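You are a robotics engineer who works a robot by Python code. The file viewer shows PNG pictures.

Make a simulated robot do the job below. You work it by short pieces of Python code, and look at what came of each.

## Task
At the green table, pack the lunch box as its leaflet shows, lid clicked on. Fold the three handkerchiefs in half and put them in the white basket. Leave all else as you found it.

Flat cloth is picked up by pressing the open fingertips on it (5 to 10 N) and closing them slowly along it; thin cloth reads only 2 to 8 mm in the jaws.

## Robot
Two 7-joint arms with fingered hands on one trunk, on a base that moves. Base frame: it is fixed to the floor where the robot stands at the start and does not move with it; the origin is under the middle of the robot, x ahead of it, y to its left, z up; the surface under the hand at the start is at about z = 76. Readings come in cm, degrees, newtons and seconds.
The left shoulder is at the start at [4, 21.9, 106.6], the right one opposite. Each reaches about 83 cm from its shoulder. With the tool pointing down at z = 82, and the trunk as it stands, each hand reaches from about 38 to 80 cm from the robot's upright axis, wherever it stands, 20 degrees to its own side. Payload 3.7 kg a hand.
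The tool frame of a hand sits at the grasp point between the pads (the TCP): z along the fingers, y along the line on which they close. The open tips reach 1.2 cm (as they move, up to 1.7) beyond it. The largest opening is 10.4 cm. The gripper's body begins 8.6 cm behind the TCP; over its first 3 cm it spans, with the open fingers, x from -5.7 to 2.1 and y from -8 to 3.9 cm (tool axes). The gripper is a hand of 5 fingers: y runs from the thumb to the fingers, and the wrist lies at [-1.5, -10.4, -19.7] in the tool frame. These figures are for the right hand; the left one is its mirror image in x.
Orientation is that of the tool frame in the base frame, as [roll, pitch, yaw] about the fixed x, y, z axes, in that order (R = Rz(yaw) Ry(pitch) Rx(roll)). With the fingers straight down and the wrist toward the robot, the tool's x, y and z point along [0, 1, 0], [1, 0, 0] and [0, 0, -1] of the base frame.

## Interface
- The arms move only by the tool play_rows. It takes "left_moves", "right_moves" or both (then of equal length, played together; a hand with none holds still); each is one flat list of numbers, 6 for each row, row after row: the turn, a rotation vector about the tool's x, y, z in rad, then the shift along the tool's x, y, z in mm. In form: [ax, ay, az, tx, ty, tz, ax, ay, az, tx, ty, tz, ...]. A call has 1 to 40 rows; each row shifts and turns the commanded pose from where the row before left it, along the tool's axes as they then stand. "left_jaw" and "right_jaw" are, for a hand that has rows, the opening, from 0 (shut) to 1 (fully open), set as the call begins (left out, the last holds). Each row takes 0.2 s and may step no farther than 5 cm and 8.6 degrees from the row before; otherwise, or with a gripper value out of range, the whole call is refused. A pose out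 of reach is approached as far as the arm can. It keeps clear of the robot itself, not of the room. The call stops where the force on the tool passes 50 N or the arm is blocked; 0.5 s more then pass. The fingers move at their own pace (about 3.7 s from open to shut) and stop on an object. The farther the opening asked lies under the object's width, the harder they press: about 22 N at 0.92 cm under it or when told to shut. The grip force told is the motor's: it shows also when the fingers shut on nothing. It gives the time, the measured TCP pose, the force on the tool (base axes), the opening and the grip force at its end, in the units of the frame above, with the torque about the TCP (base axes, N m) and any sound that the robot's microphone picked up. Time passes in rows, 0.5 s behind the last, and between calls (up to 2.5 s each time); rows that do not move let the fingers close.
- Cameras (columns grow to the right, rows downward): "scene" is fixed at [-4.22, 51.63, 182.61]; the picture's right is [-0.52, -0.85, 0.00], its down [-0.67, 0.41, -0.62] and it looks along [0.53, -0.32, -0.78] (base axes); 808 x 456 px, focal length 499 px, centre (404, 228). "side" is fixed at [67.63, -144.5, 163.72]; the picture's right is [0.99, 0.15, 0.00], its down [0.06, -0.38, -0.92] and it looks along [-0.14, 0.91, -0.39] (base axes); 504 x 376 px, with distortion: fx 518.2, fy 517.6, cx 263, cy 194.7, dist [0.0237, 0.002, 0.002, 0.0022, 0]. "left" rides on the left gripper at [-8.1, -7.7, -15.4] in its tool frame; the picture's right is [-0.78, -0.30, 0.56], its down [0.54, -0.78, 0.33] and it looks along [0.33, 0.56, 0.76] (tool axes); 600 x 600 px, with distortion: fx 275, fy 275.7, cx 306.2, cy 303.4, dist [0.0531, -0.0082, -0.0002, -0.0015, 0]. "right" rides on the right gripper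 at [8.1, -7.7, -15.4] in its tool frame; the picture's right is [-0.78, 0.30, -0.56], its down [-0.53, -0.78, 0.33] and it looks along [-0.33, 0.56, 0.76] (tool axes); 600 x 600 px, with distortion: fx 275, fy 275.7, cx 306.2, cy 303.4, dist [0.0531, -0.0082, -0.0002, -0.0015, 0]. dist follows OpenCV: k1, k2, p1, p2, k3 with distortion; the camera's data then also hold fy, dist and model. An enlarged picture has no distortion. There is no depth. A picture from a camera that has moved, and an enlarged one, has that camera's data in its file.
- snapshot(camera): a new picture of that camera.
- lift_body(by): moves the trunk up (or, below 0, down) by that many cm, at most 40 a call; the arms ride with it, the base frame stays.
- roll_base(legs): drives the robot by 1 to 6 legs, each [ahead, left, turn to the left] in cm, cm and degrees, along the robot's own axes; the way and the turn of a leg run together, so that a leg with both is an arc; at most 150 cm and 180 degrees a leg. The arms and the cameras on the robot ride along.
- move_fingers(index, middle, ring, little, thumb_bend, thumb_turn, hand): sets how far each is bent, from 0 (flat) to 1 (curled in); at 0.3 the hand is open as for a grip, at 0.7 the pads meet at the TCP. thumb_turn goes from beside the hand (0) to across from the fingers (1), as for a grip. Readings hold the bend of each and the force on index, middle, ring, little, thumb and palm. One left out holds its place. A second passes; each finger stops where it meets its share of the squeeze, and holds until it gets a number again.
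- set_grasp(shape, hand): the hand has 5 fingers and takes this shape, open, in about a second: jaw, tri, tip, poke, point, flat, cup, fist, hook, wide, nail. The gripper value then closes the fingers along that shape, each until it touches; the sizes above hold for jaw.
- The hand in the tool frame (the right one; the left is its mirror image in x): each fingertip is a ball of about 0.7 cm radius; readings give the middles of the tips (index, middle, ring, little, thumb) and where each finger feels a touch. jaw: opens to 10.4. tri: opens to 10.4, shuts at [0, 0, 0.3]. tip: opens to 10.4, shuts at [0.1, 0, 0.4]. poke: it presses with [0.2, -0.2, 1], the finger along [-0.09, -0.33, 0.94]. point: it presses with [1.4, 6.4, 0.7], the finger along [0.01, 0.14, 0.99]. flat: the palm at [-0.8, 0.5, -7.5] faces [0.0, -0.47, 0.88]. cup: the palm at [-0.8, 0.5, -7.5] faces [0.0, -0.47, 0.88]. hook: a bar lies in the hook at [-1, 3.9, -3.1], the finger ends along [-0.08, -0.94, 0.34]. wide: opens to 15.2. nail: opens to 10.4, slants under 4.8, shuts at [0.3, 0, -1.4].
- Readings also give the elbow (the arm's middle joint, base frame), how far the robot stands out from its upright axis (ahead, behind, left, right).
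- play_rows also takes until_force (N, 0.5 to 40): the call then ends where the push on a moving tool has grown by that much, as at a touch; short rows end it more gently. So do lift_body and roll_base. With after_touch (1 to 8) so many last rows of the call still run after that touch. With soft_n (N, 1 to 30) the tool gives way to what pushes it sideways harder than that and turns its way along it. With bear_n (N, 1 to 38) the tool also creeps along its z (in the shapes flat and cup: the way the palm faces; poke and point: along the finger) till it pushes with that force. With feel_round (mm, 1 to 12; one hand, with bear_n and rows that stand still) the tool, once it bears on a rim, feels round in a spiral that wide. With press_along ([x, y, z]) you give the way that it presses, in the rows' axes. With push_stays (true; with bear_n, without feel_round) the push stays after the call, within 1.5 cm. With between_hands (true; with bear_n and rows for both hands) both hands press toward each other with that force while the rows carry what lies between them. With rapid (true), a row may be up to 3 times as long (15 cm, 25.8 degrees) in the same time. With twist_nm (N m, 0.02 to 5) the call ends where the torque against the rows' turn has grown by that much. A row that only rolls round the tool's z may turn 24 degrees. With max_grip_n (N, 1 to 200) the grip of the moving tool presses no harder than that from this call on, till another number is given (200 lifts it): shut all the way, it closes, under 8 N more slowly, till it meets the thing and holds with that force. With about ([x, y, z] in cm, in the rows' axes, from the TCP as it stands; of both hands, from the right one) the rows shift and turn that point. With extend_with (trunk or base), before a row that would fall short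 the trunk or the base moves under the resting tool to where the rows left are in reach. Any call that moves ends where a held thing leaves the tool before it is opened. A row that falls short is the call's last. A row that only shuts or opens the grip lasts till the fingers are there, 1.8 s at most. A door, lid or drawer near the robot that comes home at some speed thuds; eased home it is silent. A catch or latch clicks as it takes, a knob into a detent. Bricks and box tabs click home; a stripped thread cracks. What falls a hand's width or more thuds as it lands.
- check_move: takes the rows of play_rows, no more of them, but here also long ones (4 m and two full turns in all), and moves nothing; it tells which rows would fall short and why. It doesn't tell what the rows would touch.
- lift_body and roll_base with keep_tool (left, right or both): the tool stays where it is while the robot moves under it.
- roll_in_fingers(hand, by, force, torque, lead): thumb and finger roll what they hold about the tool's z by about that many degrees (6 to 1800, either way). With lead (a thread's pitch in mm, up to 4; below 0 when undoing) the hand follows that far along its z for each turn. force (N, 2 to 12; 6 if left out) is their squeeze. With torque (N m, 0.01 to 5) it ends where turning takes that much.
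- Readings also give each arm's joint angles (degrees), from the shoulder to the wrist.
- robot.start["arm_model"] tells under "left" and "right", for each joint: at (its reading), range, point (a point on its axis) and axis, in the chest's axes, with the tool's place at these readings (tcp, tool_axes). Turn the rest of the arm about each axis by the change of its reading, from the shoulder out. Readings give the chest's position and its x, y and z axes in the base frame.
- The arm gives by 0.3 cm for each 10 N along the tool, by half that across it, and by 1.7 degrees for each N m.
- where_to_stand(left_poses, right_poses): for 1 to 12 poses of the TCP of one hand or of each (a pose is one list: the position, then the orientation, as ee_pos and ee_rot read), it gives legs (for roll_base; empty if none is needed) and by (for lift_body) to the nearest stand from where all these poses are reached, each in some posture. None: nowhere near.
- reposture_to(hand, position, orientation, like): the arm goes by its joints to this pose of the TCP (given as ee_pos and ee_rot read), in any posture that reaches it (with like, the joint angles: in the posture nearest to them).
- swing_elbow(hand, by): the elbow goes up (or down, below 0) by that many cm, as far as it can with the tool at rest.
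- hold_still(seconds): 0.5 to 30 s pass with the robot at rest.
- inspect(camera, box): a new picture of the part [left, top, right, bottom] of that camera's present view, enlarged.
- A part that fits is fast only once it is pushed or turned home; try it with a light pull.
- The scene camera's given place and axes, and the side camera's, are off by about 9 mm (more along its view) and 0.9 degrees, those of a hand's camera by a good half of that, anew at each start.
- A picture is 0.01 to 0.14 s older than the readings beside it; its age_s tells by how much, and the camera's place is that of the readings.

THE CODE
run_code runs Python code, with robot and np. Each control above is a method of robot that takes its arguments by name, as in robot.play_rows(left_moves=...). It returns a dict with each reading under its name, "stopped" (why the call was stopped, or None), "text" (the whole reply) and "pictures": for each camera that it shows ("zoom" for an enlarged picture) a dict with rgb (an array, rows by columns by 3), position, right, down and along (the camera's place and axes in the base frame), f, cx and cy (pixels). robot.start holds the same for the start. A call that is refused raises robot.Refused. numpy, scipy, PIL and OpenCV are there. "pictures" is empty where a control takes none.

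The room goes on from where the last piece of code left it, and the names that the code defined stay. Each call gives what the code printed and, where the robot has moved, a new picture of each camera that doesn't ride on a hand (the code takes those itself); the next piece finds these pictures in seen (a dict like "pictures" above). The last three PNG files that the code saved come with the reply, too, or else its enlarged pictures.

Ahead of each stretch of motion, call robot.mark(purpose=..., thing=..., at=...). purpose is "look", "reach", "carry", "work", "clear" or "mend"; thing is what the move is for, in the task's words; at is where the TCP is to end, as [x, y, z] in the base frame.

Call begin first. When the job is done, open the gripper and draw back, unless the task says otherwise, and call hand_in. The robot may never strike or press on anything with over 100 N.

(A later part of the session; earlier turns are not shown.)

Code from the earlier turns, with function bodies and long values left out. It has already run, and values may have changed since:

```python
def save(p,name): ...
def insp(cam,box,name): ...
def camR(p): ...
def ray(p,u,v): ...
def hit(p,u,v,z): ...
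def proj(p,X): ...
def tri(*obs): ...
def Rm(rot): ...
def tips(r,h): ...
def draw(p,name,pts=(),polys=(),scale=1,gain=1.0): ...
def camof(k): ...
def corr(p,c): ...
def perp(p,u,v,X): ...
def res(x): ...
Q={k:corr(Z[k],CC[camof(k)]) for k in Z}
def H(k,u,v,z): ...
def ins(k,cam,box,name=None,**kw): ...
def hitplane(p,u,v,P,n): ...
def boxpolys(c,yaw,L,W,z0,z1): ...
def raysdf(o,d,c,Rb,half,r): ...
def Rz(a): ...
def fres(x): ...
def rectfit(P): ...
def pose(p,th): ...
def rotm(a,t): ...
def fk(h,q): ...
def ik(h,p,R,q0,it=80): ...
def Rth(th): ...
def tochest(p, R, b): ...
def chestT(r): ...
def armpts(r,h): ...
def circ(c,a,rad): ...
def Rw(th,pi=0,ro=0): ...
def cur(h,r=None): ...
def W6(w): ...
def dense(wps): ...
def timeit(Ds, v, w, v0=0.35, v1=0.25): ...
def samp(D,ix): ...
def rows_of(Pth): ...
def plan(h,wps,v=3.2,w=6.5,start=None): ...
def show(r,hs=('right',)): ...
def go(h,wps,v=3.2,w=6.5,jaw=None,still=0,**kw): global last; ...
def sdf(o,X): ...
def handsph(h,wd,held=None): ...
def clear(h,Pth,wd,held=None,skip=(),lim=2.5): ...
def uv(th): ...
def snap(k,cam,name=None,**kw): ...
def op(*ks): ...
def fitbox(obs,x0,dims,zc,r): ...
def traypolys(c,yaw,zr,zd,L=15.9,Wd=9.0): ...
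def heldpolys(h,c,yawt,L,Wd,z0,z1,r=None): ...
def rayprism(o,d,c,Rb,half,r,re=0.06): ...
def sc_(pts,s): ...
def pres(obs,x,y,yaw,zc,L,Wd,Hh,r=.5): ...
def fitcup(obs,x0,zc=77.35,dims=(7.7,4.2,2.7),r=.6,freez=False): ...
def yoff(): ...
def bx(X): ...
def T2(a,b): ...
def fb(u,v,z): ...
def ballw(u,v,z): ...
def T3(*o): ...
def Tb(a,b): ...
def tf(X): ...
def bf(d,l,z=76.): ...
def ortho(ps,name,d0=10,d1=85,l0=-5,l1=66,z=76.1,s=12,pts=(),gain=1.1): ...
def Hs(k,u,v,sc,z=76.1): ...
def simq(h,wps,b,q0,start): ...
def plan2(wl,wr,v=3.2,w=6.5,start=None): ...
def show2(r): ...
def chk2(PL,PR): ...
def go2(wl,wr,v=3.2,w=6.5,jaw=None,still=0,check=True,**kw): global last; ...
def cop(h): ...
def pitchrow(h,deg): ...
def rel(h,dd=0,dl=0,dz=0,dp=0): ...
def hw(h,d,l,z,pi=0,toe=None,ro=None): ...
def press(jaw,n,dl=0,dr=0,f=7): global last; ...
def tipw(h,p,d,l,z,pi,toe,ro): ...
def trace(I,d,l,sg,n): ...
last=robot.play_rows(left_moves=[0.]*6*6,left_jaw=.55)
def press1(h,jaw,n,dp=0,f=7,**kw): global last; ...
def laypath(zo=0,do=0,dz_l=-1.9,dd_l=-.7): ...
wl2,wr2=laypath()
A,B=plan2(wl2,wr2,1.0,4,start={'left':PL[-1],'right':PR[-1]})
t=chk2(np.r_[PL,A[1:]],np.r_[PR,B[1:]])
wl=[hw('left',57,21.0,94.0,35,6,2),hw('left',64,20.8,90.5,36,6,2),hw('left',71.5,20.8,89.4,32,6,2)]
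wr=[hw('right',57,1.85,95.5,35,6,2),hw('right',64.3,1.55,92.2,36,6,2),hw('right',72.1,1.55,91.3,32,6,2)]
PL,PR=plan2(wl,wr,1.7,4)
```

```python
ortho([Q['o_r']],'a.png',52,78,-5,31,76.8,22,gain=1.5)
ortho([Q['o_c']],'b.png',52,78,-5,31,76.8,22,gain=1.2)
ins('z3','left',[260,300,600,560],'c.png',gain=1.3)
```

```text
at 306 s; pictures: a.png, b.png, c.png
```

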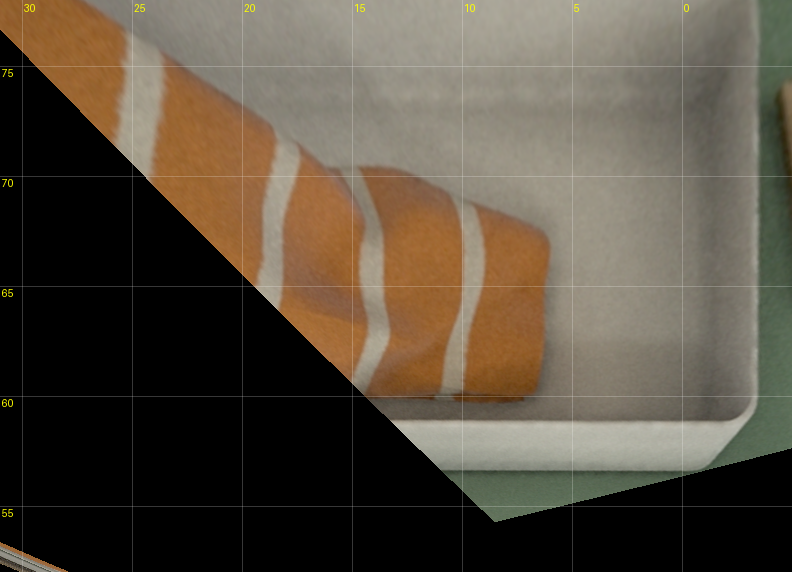

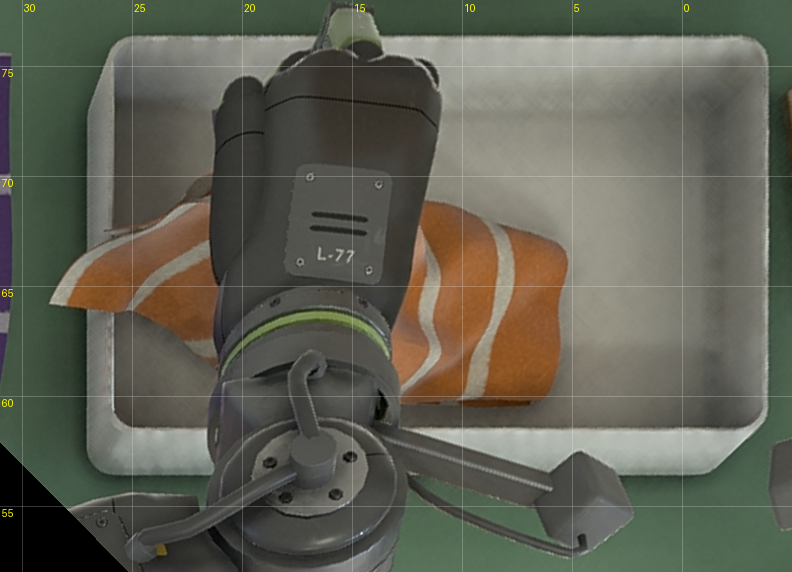

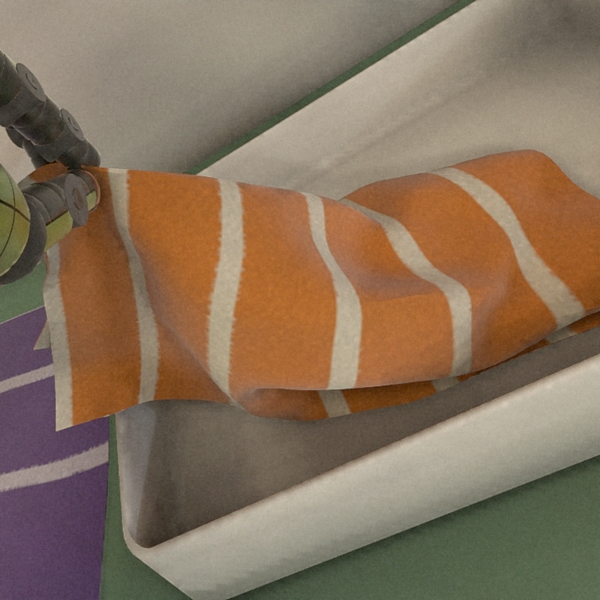

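```python
def px(k,X): return proj(Q[k],np.array([X]))[0]
for nm,o in dict(crease=[(Q['z1'],497,338),(Q['z2'],371,310),(Q['o_c'],460,159)],nearfold=[(Q['z1'],335,541),(Q['z2'],122,328),(Q['o_c'],506,214)],corner=[(Q['z1'],315,548),(Q['z2'],129,336),(Q['o_c'],503,224)],
   s1=[(Q['z1'],415,237),(Q['z2'],362,210),(Q['o_c'],418,174)],NL=[(Q['z3'],55,431),(Q['o_c'],231,374)],FL=[(Q['z3'],33,350),(Q['o_c'],231,320)]).items():
    X,e=tri(*o); print(nm,tf(X),e)
print(tf(Q['o_r']['position']),tf(Q['o_l']['position']))
def handgap(PL,PR,wl_=.5,wr_=3.6):
    a,b=handsph('left',wl_),handsph('right',wr_); best=(99,)
    for i,(p,q) in enumerate(zip(PL,PR)):
        X=p[:3]+a[:,:3]@Rw(*p[3:]).T; Y=q[:3]+b[:,:3]@Rw(*q[3:]).T
        D=np.linalg.norm(X[:,None]-Y[None],axis=2)-a[:,3:4]-b[:,3][None]; j=np.unravel_index(D.argmin(),D.shape)
        if D.min()<best[0]: best=(round(float(D.min()),2),i,int(j[0]),int(j[1]))
    print('hand gap',best)
wl=[hw('left',62,21.2,90.4,35,16,2),hw('left',61.6,21.2,90.2,35,24,2),hw('left',61.6,21.2,90.2,35,24,2)]
wr=[hw('right',63,4.5,87,18,6,2),hw('right',63.7,8.3,81,-1,6,1.5),hw('right',63.7,8.4,78.9,-3,6,1.5)]
PL,PR=plan2(wl,wr,2,5)
wl2=[hw('left',60.3,15.2,90.2,35,24,2)]; wr2=[hw('right',62.9,2.2,78.3,-3,6,1.5)]
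A,B=plan2(wl2,wr2,.8,4,start={'left':PL[-1],'right':PR[-1]})
print(chk2(np.r_[PL,A[1:]],np.r_[PR,B[1:]])); handgap(np.r_[PL,A[1:]],np.r_[PR,B[1:]])
clear('right',np.r_[PR,B[1:]],3.6,skip=('table','basket'),lim=5); clear('left',np.r_[PL,A[1:]],.5,skip=('table',),lim=5)
```

```text
crease [66.08  5.82 77.76] [0.3  0.3  0.46]
nearfold [59.68  6.6  77.3 ] [0.25 0.32 0.23]
corner [59.75  6.98 76.69] [0.16 0.08 0.1 ]
s1 [66.49  9.48 79.13] [0.31 0.24 0.4 ]
NL [61.82 29.7  81.16] [0.05 0.05]
FL [62.9  28.07 84.79] [0.14 0.14]
[ 46.27   7.9  101.18] [46.73 14.7  98.81]
every row is in reach
hand gap (2.83, 0, 12, 12)
21 rows {'shelf': (2.0, 'sph9', 'row0.0')}
21 rows {'shelf': (3.99, 'sph9', 'row0.0')}
at 306 s; pictures: scene, side
```

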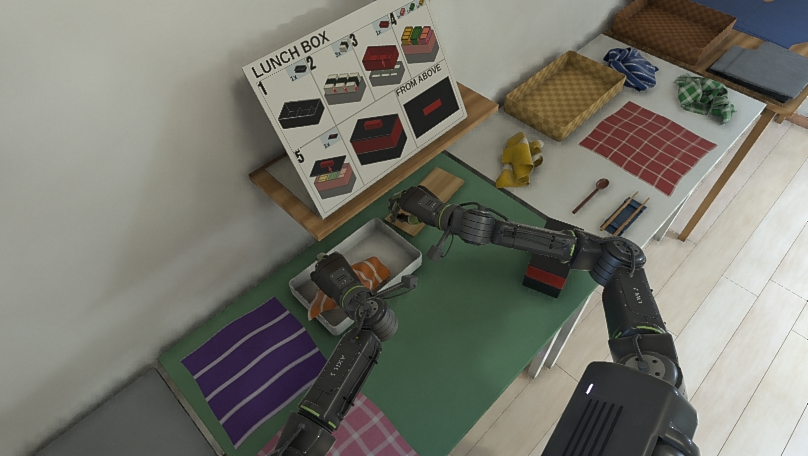

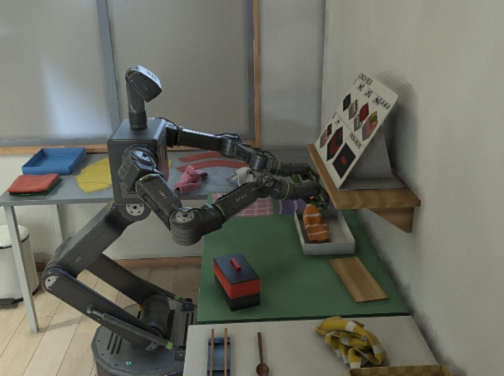

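```python
wl=[hw('left',62.1,21.1,90.9,35,12,2),hw('left',61.8,21.1,91.4,35,20,2)]
wr=[hw('right',63.5,4.5,87,16,6,2),hw('right',65.6,8.9,82.0,-6,6,2)]
PL,PR=plan2(wl,wr,2,6); handgap(PL,PR); clear('right',PR,3.6,skip=('table','basket'),lim=5); clear('left',PL,.5,skip=('table',),lim=5); t=chk2(PL,PR); print(t)
R2=np.array([PR[-1],hw('right',65.5,9,78.2,-10,6,2)]); clear('right',R2,3.6,skip=('table','basket'),lim=5)
```

```text
hand gap (2.41, 9, 7, 12)
9 rows {'shelf': (-0.3, 'sph11', 'row9.8')}
9 rows {'shelf': (3.28, 'sph9', 'row9.8')}
every row is in reach
1 rows {'shelf': (-0.3, 'sph11', 'row0.0')}
at 306 s; pictures: scene, side
```

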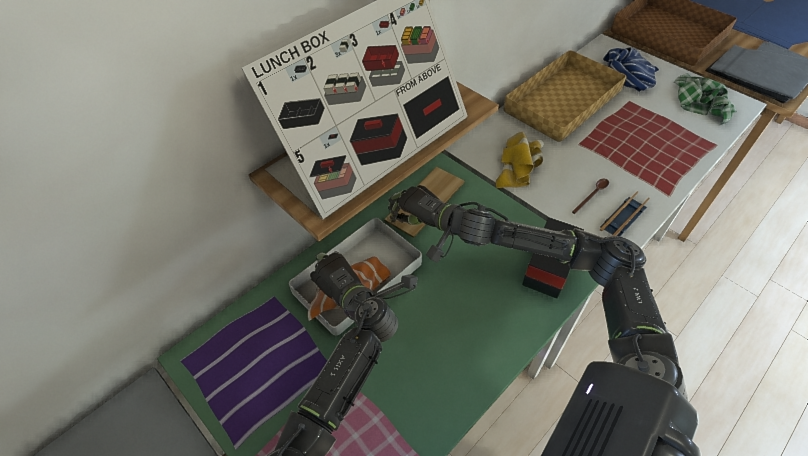

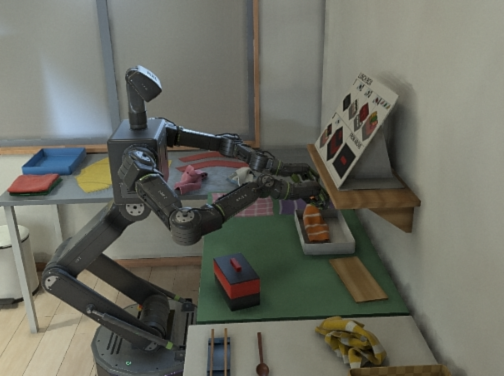

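```python
wr=[hw('right',63.5,4.5,87,20,6,2),hw('right',65.6,8.7,82.2,7,6,2)]
PL,PR=plan2(wl,wr,2,6); handgap(PL,PR); clear('right',PR,3.6,skip=('table','basket'),lim=5)
R2=np.array([PR[-1],hw('right',65.6,9,80,2,6,2),hw('right',65.5,9,78.2,-6,6,2)]); clear('right',R2,3.6,skip=('table','basket'),lim=5)
robot.mark(purpose='mend',thing='orange handkerchief',at=[float(x) for x in wr[-1][:3]])
go2(wl,wr,1.8,5,right_jaw=.33,still=1)
ins('z1','right',[130,230,400,500],'b.png',gain=1.7)
ins('z2','side',[300,212,340,242],'c.png',gain=1.5); ins('z3','left',[330,300,600,570],'a.png',gain=1.4); ins('o_c','scene',[280,210,440,345])
```

```text
hand gap (2.38, 3, 12, 12)
9 rows {'shelf': (2.0, 'sph9', 'row0.0')}
2 rows {'shelf': (3.14, 'sph11', 'row2.8')}
t 308.4 stopped None []
left [61.82 21.09 91.52] [-20.1   35.18  -2.08] F [0.2, 0.7, 0.2] w 0.37 g 22.3 ff [0.0, 0.1, 0.0, 0.0, 0.1, 0.1] el [32. 57. 99.] q [ 76.  16. -80.  88.  13. -53.  70.] 
   tips [[-0.21, 0.78, 0.5], [0.86, 1.25, 0.08], [0.36, -0.33, 0.04]]
right [65.51  8.72 82.28] [6.26 7.1  1.91] F [0.3, -0.3, -0.2] w 3.47 g 0.0 ff [0.1, 0.1, 0.0, 0.0, 0.0, 0.1] el [ 28. -10.  97.] q [ 69.  33. -63.  73.  48. -59.  33.] 
   tips [[0.81, 2.36, 0.37], [-0.96, 2.42, 0.41], [0.0, -2.49, 0.3]]
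at 309 s; pictures: scene, side, b.png, c.png, a.png
```

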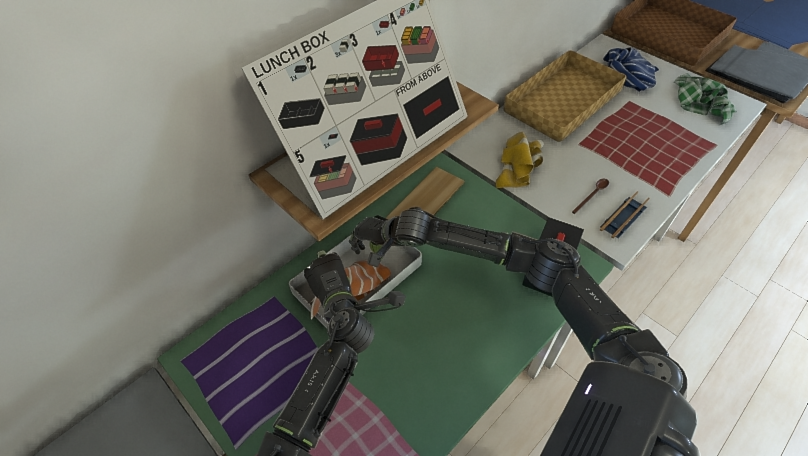

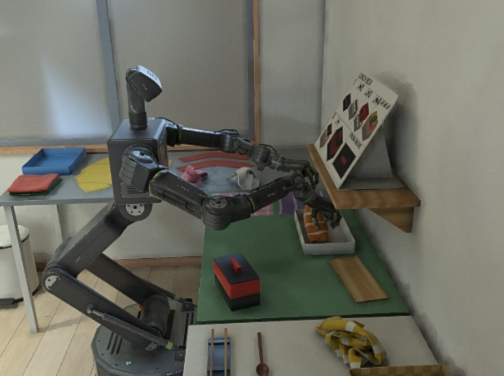

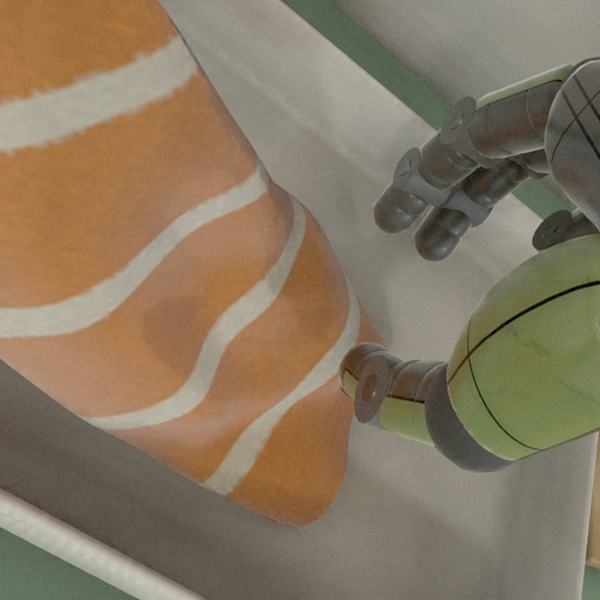

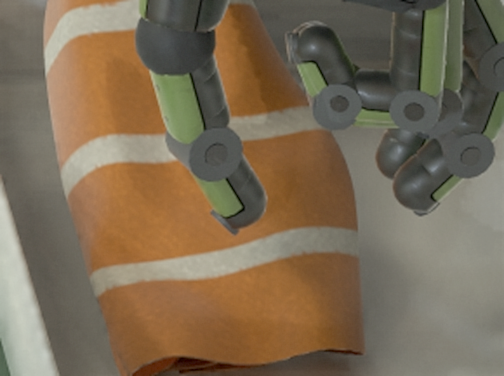

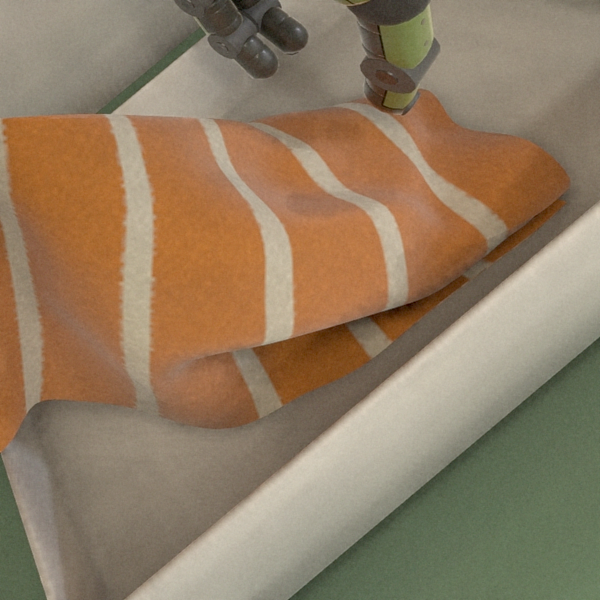

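```python
for nm,o in dict(crease=[(Q['z1'],384,345),(Q['z2'],361,353),(Q['z3'],428,91)],s1=[(Q['z1'],352,292),(Q['z2'],358,240),(Q['z3'],345,105)],s2=[(Q['z1'],293,198),(Q['z2'],322,115),(Q['z3'],255,123)],
    thumb=[(Q['z1'],362,372),(Q['z2'],243,204),(Q['z3'],393,88)],mid=[(Q['z1'],436,238),(Q['z2'],417,184),(Q['z3'],290,36)]).items():
    X,e=tri(*o); print(nm,tf(X),e)
print([tf(p) for p in np.array(tips(last,'right'))[[0,1,4]]])
ins('z4','side',[314,228,334,243],'a.png',gain=1.6)
```

```text
crease [65.96  5.75 77.45] [0.7  0.24 0.88]
s1 [66.15  8.71 79.39] [0.32 0.44 0.67]
s2 [65.87 12.42 81.76] [0.55 0.18 0.68]
thumb [63.01  8.2  81.21] [0.26 0.04 0.27]
mid [67.98  7.92 81.86] [0.35 0.09 0.27]
[array([67.79,  9.8 , 82.23]), array([68.06,  8.05, 82.14]), array([63.09,  8.46, 81.67])]
at 309 s; pictures: a.png
```

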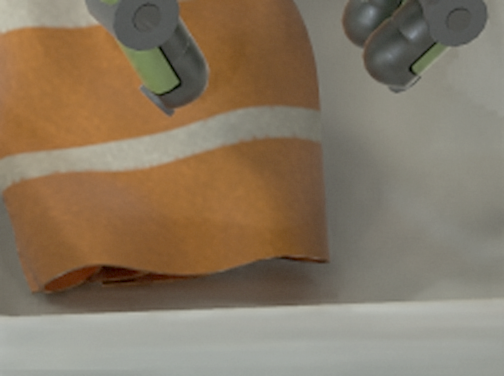

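```python
wr=[hw('right',65.7,8.8,80.2,2,6,3),hw('right',65.6,8.8,78.55,-6,6,4)]
robot.mark(purpose='mend',thing='orange handkerchief',at=[float(x) for x in wr[-1][:3]])
go('right',wr,.8,3,until_force=4)
ins('z2','side',[305,218,341,245],'a.png',gain=1.6); ins('z1','right',[180,200,420,440],'b.png',gain=1.7)
```

```text
t 311.5 stopped None
right [61.9  23.43 78.66 19.34 -6.08  4.12] F [0.2, 0.1, -0.1] M [-0.01, 0.02, 0.01] w 3.47 g 0.1 ff [0.0, 0.1, 0.0, 0.0, 0.0, 0.1] 
  q [71.4, 24.4, -62.9, 54.0, 58.2, -64.2, 21.0] el [30.41, 1.59, 97.92] chest [-8.36, 26.83, 106.37] 
  tips [[0.81, 2.36, 0.37], [-0.96, 2.42, 0.41], [-2.5, -0.72, -5.58], [-3.74, -0.97, -6.29], [0.0, -2.49, 0.3]]
["right joints allow a turn about the tool's z of: [60.0, -40.0]"]
at 311 s; pictures: scene, side, a.png, b.png
```

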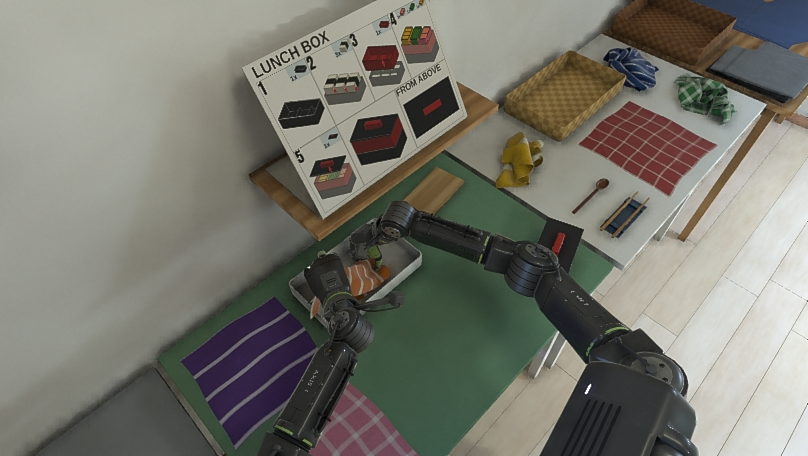

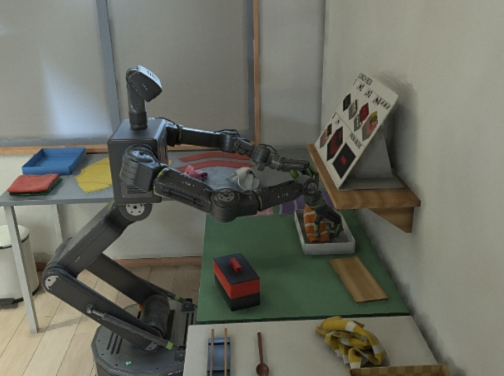

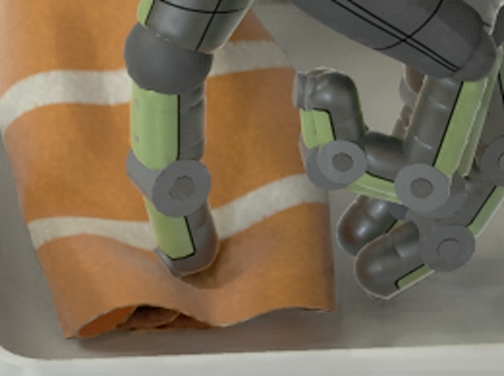

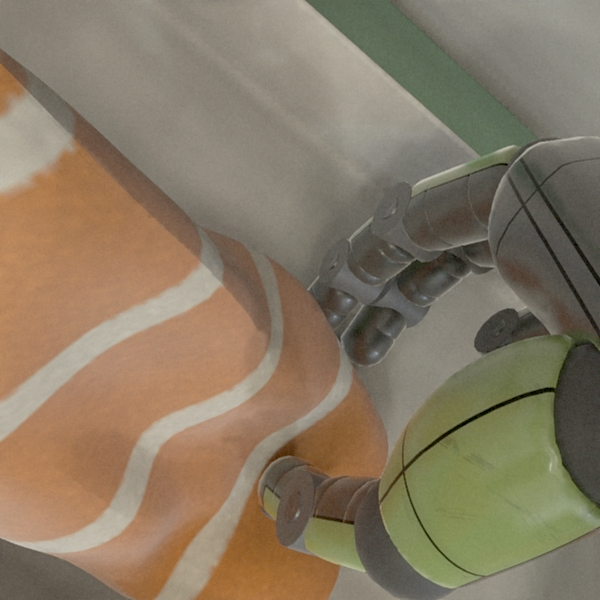

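```python
go('right',[hw('right',64.9,8.8,78.45,-5,6,4)],.15,1,jaw=0,still=6)
ins('z2','side',[305,218,341,245],'a.png',gain=1.6); ins('z1','right',[180,200,420,440],'b.png',gain=1.7); ins('z3','left',[400,300,600,500],'c.png',gain=1.4)
```

```text
t 314.5 stopped None
right [61.23 23.18 78.6  19.16 -4.99  4.12] F [0.1, -0.6, 0.9] M [-0.01, 0.05, 0.01] w 0.0 g 22.1 ff [0.1, 0.0, 0.0, 0.0, 0.0, 0.0] 
  q [70.9, 27.0, -64.8, 58.6, 58.3, -63.1, 24.1] el [30.1, 0.2, 97.79] chest [-8.39, 26.82, 106.42] 
  tips [[0.87, -0.07, 0.39], [-0.93, 0.25, 0.65], [-2.5, -0.54, -6.53], [-3.72, -0.62, -7.07], [-0.18, -1.19, 0.36]]
["right joints allow a turn about the tool's z of: [70.0, -40.0]"]
at 315 s; pictures: scene, side, a.png, b.png, c.png
```

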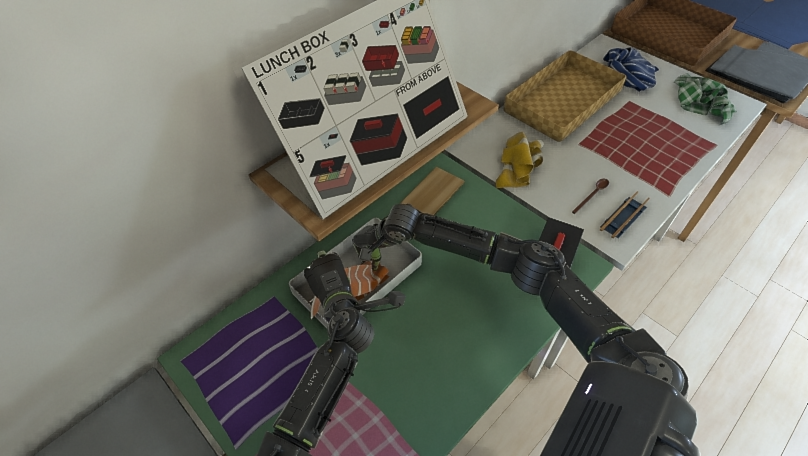

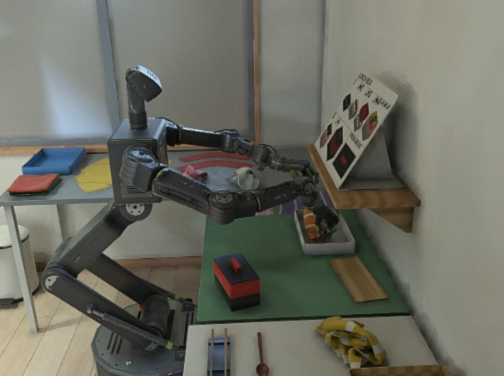

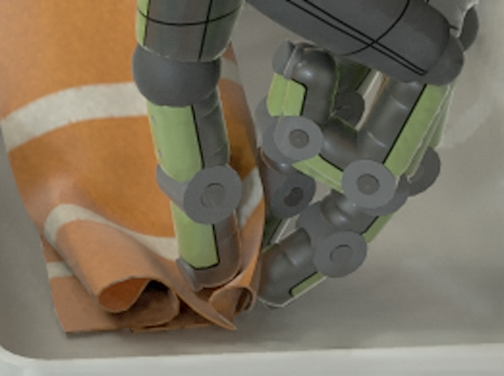

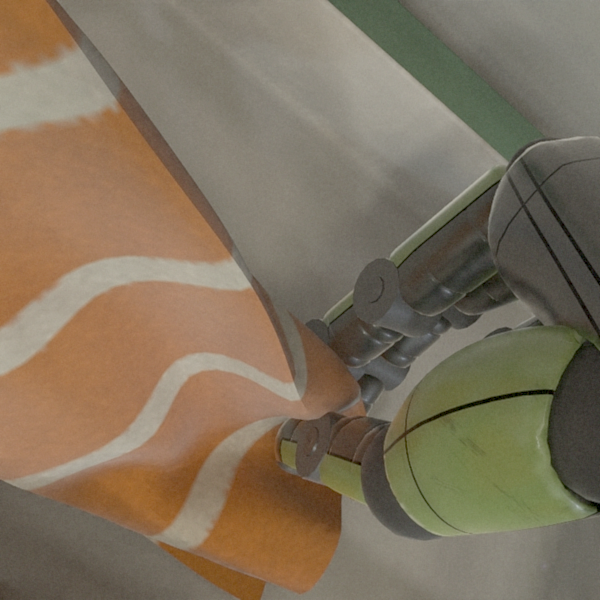

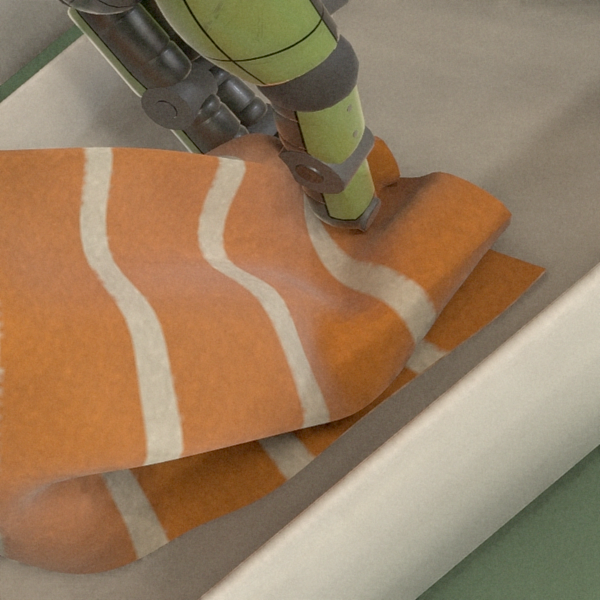

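```python
wl=[hw('left',62.0,20.4,92.0,35,17,2),hw('left',62.4,19.6,92.3,36,12,2),hw('left',63.5,20.2,91.6,36,8,2),hw('left',66.5,20.8,90.6,36,6,2)]
wr=[hw('right',64.3,6.6,81.2,8,6,4),hw('right',63.8,3.0,85.5,22,6,3),hw('right',64.3,2.3,89.6,33,6,2.5),hw('right',67,2.6,91.5,36,6,2)]
PL,PR=plan2(wl,wr,1.4,5); handgap(PL,PR,.5,.5); clear('right',PR,.5,skip=('table','basket'),lim=5); clear('left',PL,.5,skip=('table',),lim=5); print(chk2(PL,PR))
print(np.linalg.norm(PL[:,:3]-PR[:,:3],axis=1).round(1))
```

```text
hand gap (1.48, 14, 12, 12)
14 rows {'shelf': (2.46, 'sph9', 'row14.8')}
14 rows {'shelf': (2.4, 'sph9', 'row8.2')}
every row is in reach
[18.1 18.  17.9 17.7 17.7 17.8 18.  18.  17.9 17.8 17.9 18.1 18.2 18.2 18.2]
at 315 s; pictures: scene, side
```

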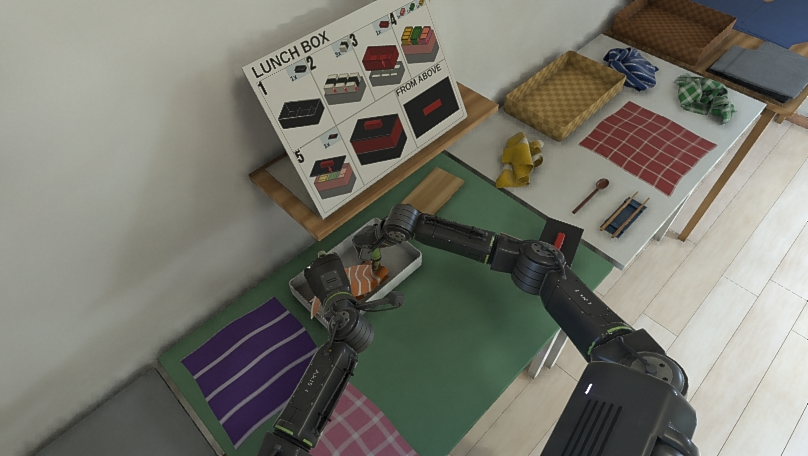

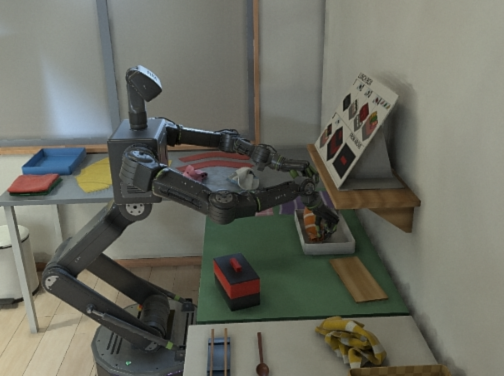

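```python
robot.mark(purpose='mend',thing='orange handkerchief',at=[float(x) for x in wr[-1][:3]])
go2(wl,wr,1.4,5,still=1)
ins('o_s','side',[295,188,355,248],'a.png',gain=1.5); snap('o_r','right','b.png',gain=1.6); snap('o_l','left','c.png',gain=1.3); ins('o_c','scene',[280,200,440,345])
```

```text
t 318.0 stopped None []
left [66.39 20.77 90.71] [-5.95 35.78 -1.97] F [0.5, -0.2, 0.2] w 0.37 g 22.1 ff [0.0, 0.0, 0.0, 0.0, 0.1, 0.1] el [33. 51. 99.] q [ 76.   5. -79.  72.   6. -61.  77.] 
   tips [[-0.09, 0.81, 0.49], [0.86, 1.25, 0.08], [0.36, -0.33, 0.04]]
right [66.97  2.45 91.65] [ 5.58 36.28  2.23] F [-0.4, 0.6, -0.3] w 0.0 g 22.2 ff [0.0, 0.1, 0.0, 0.0, 0.0, 0.1] el [ 22. -16.  96.] q [ 60.  47. -55.  89.  27. -38.  46.] 
   tips [[0.89, 0.1, 0.42], [-0.93, 0.25, 0.65], [-0.18, -1.19, 0.36]]
at 318 s; pictures: scene, side, a.png, b.png, c.png
```

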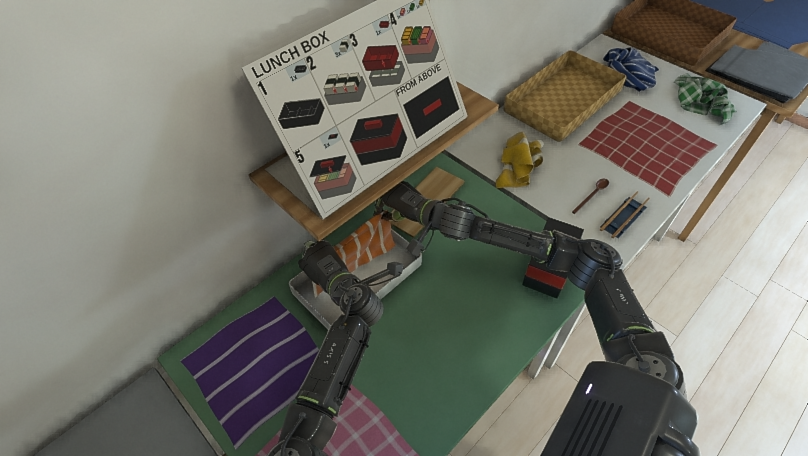

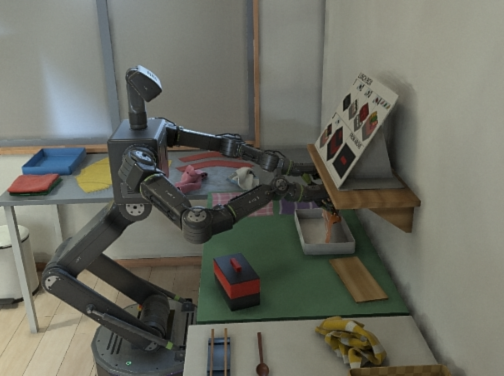

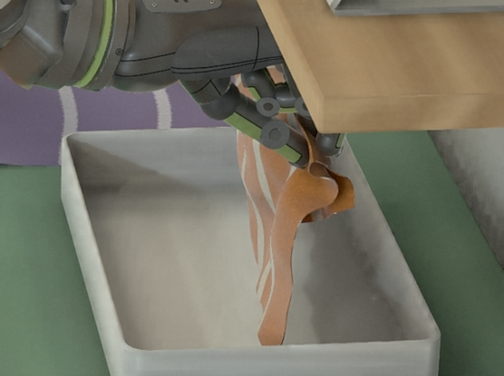

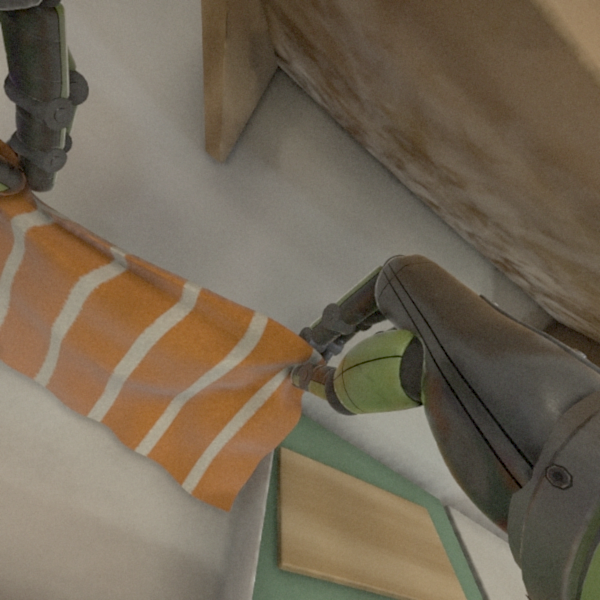

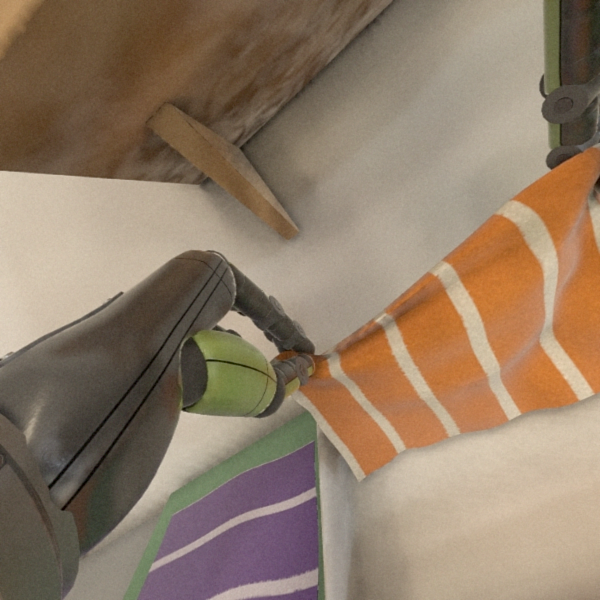

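```python
ins('z2','side',[318,203,350,227],'a.png',gain=1.7)
ins('z5','side',[312,214,352,244],'b.png',gain=1.7)
ins('o_c','scene',[300,195,420,305],'c.png',gain=1.3)
```

```text
at 318 s; pictures: a.png, b.png, c.png
```

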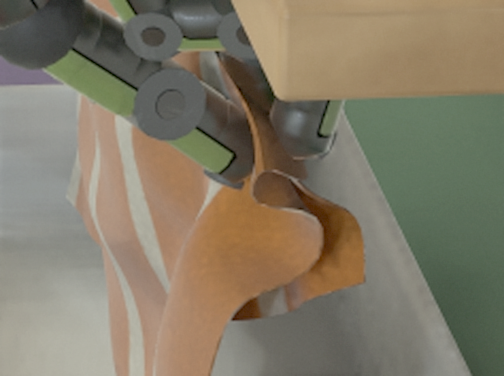

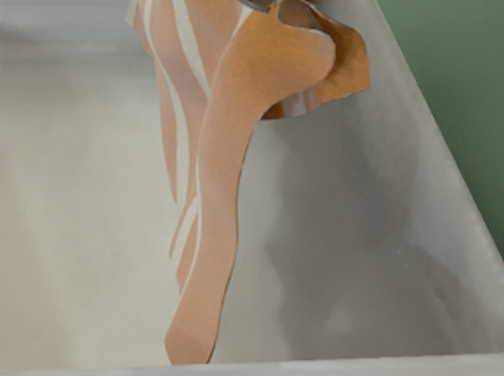

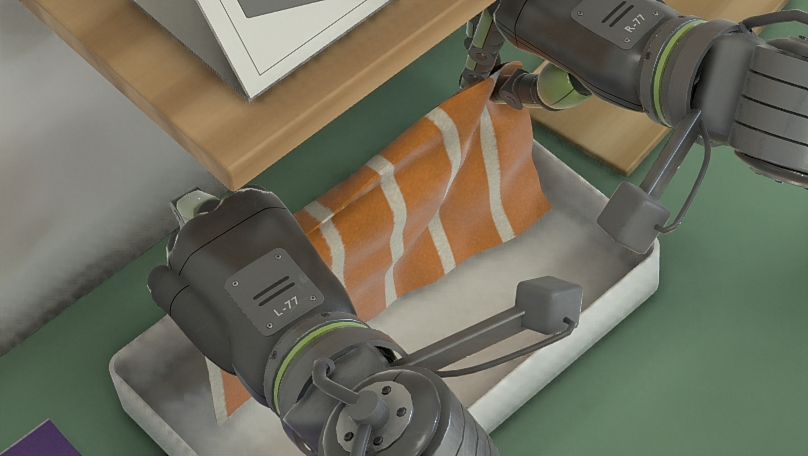

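```python
wl=[hw('left',59,21.2,93.3,37,6,2),hw('left',52,22.5,97,37,6,2),hw('left',47.5,24.5,100.3,36,8,2),hw('left',46,25.5,101.8,35,8,0),hw('left',46,26,102.2,35,8,0)]
wr=[hw('right',59.5,3.0,94.0,37,6,2),hw('right',52.5,4.5,95.3,33,6,8),hw('right',48,8.5,92.2,25,4,28),hw('right',46.7,14,87.8,18,2,48),hw('right',46.7,19,85.6,14,0,60)]
PL,PR=plan2(wl,wr,1.8,6); handgap(PL,PR,.5,3); clear('right',PR,3,lim=6); clear('left',PL,.5,skip=('table',),lim=5); print(chk2(PL,PR))
print(np.linalg.norm(PL[:,:3]-PR[:,:3],axis=1).round(1))
R=Rw(*PR[-1][3:]); print([tf(PR[-1][:3]+R@np.array(p)) for p in([-1.5,-10.4,-19.7],[8.1,-7.7,-15.4],[0,3,0])])
```

```text
hand gap (1.48, 0, 12, 12)
22 rows {'shelf': (1.69, 'sph9', 'row2.5')}
22 rows {'shelf': (2.85, 'sph9', 'row2.5')}
every row is in reach
[18.2 18.2 18.3 18.3 18.3 18.2 18.2 18.1 18.1 18.1 18.1 18.  18.  18.  17.9 18.  18.  18.1 18.1 18.1 18.  18.  18. ]
[array([34.54,  1.19, 91.38]), array([35.67,  9.71, 98.01]), array([49.61, 19.  , 86.33])]
at 318 s; pictures: scene, side
```

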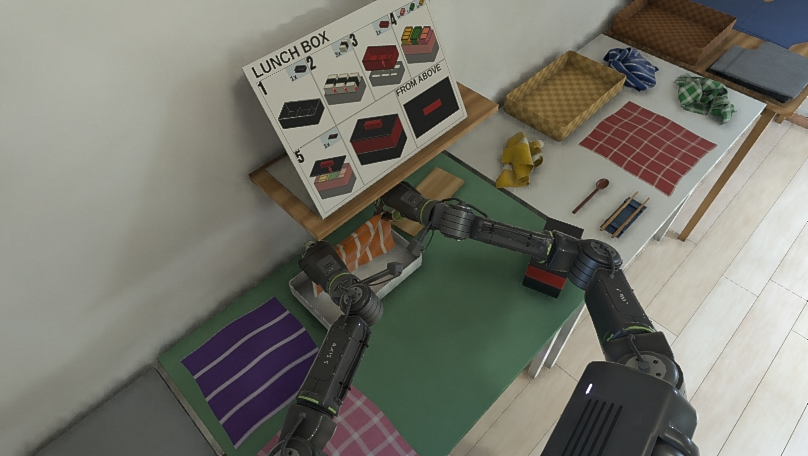

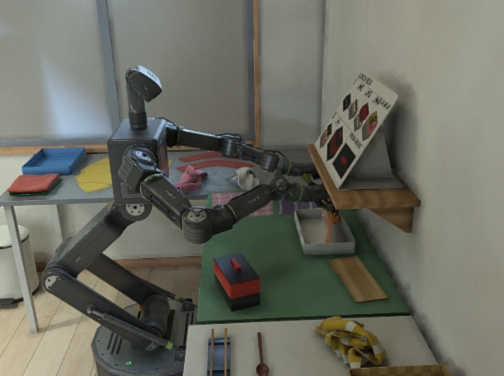

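```python
robot.mark(purpose='mend',thing='orange handkerchief',at=[float(x) for x in wr[-1][:3]])
wl[0]=hw('left',59,21.2,93.0,38,6,2); wr[0]=hw('right',59.5,3.0,93.6,38,6,2)
go2(wl,wr,1.7,5.5,still=1)
ins('o_s','side',[230,165,330,245],'a.png',gain=1.5); snap('o_r','right','b.png',gain=1.6); snap('o_l','left','c.png',gain=1.3)
```

```text
t 323.4 stopped None []
left [ 45.94  25.95 102.24] [-8.17 35.1   0.12] F [0.2, 0.0, -0.4] w 0.37 g 22.4 ff [0.0, 0.0, 0.0, 0.0, 0.0, 0.1] el [ 32.  57. 103.] q [  82.   17.  -70.  124.   18. -103.   75.] 
   tips [[-0.09, 0.81, 0.49], [0.86, 1.25, 0.08], [0.36, -0.33, 0.04]]
right [46.64 18.86 85.73] [-0.03 13.98 59.91] F [0.0, 0.7, 0.5] w 0.0 g 22.0 ff [0.1, 0.0, 0.1, 0.1, 0.0, 0.0] el [ 13. -19.  91.] q [ 34.  56. -50. 115.  53. -17.  67.] 
   tips [[0.89, 0.1, 0.42], [-0.93, 0.25, 0.65], [-0.18, -1.19, 0.36]]
at 324 s; pictures: scene, side, a.png, b.png, c.png
```

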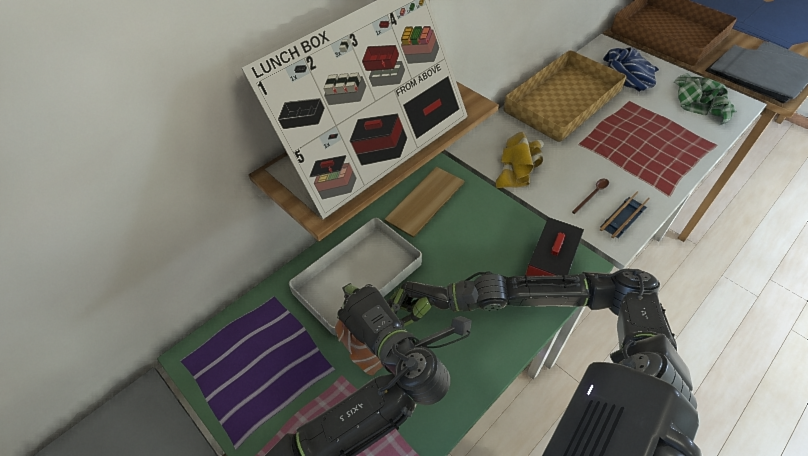

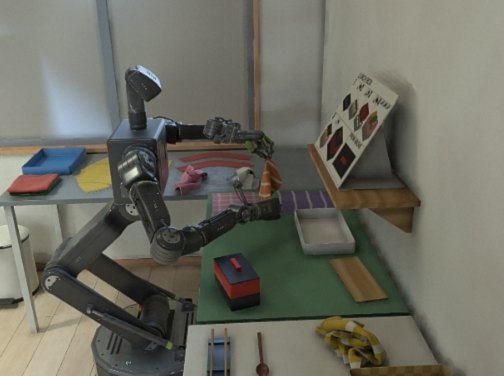

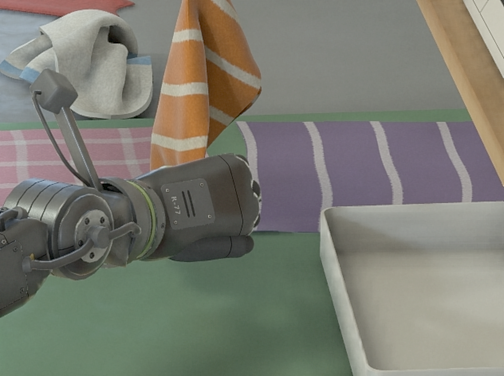

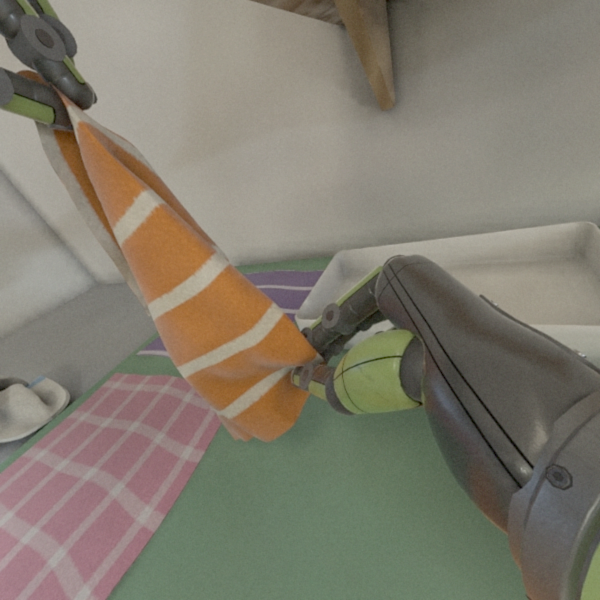

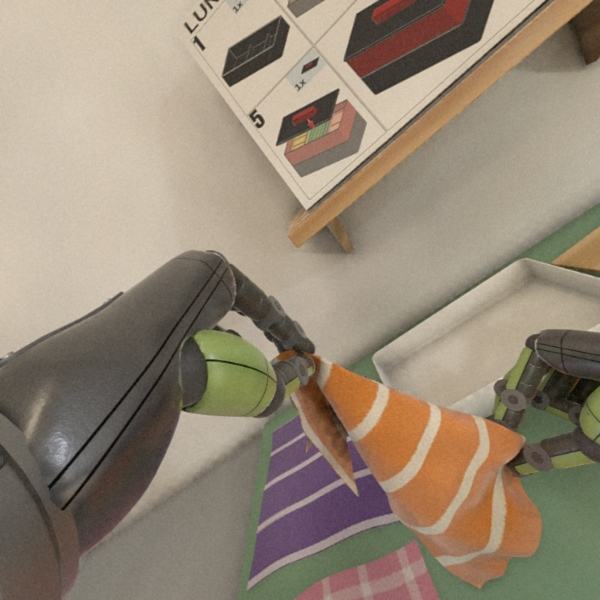

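```python
last=robot.play_rows(right_moves=[0.]*6*7,right_jaw=.33); show2(last)
ins('o_s','side',[235,150,315,230],'a.png',gain=1.5); snap('o_r','right','b.png',gain=1.6); snap('o_l','left','c.png',gain=1.3)
```

```text
t 325.8 stopped None []
left [ 45.94  25.97 102.23] [-8.17 35.1   0.12] F [0.1, 0.3, 0.0] w 0.37 g 22.5 ff [0.1, 0.0, 0.0, 0.0, 0.0, 0.0] el [ 32.  58. 103.] q [  82.   17.  -70.  124.   18. -103.   75.] 
   tips [[-0.09, 0.81, 0.49], [0.86, 1.25, 0.08], [0.36, -0.33, 0.04]]
right [46.65 18.87 85.74] [-0.03 13.98 59.91] F [0.1, 0.5, 0.1] w 3.38 g 0.0 ff [0.1, 0.1, 0.0, 0.0, 0.0, 0.0] el [ 13. -19.  91.] q [ 34.  56. -50. 115.  53. -17.  67.] 
   tips [[0.89, 2.49, 0.42], [-0.96, 2.51, 0.4], [0.09, -2.58, 0.26]]
at 326 s; pictures: scene, side, a.png, b.png, c.png
```

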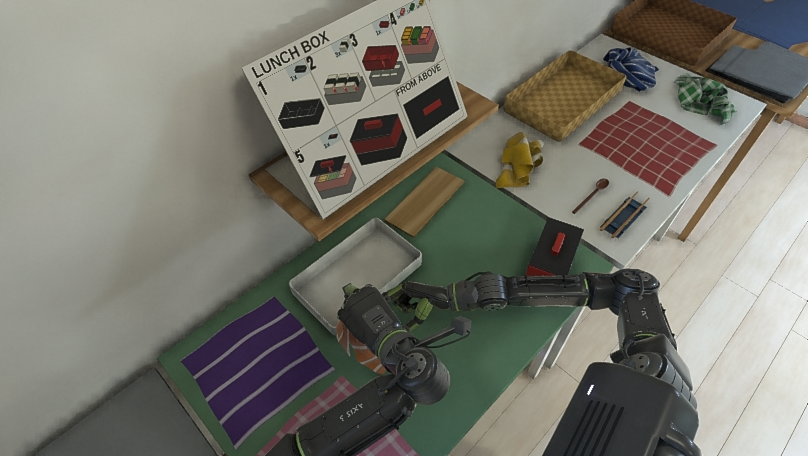

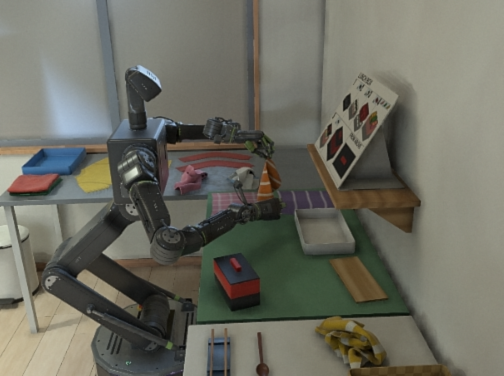

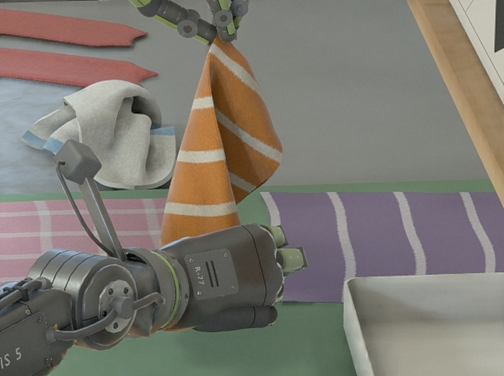

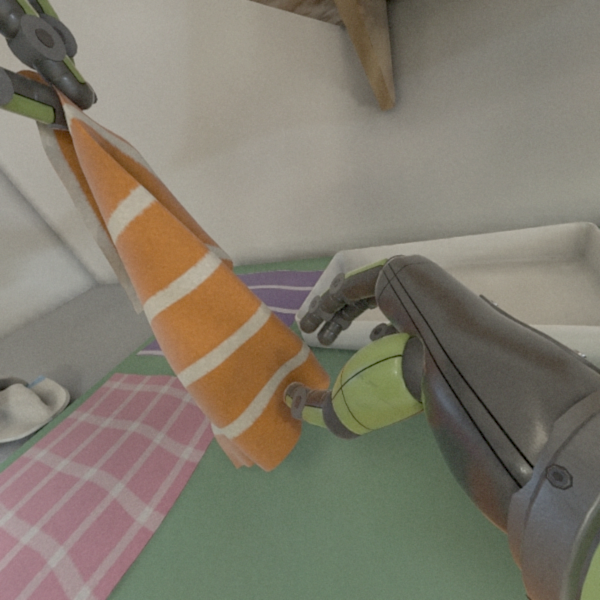

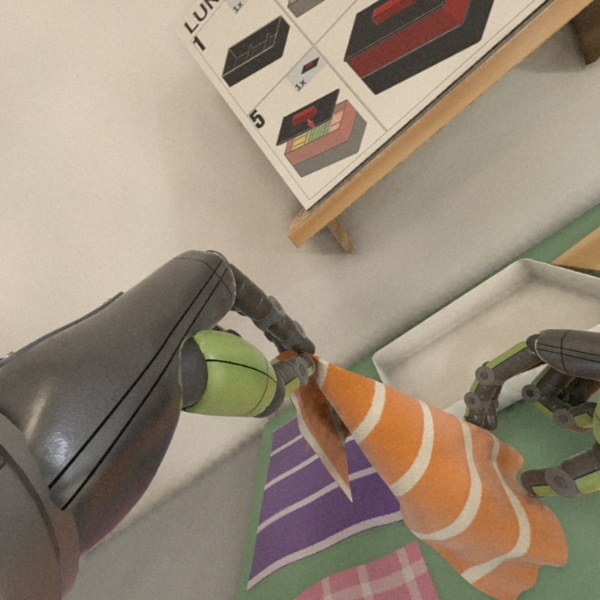

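```python
ins('z1','right',[170,270,390,490],'a.png',gain=1.7)
ins('z3','left',[390,390,600,600],'b.png',gain=1.4)
ins('o_c','scene',[320,290,440,385],'c.png',gain=1.4)
```

```text
at 327 s; pictures: a.png, b.png, c.png
```

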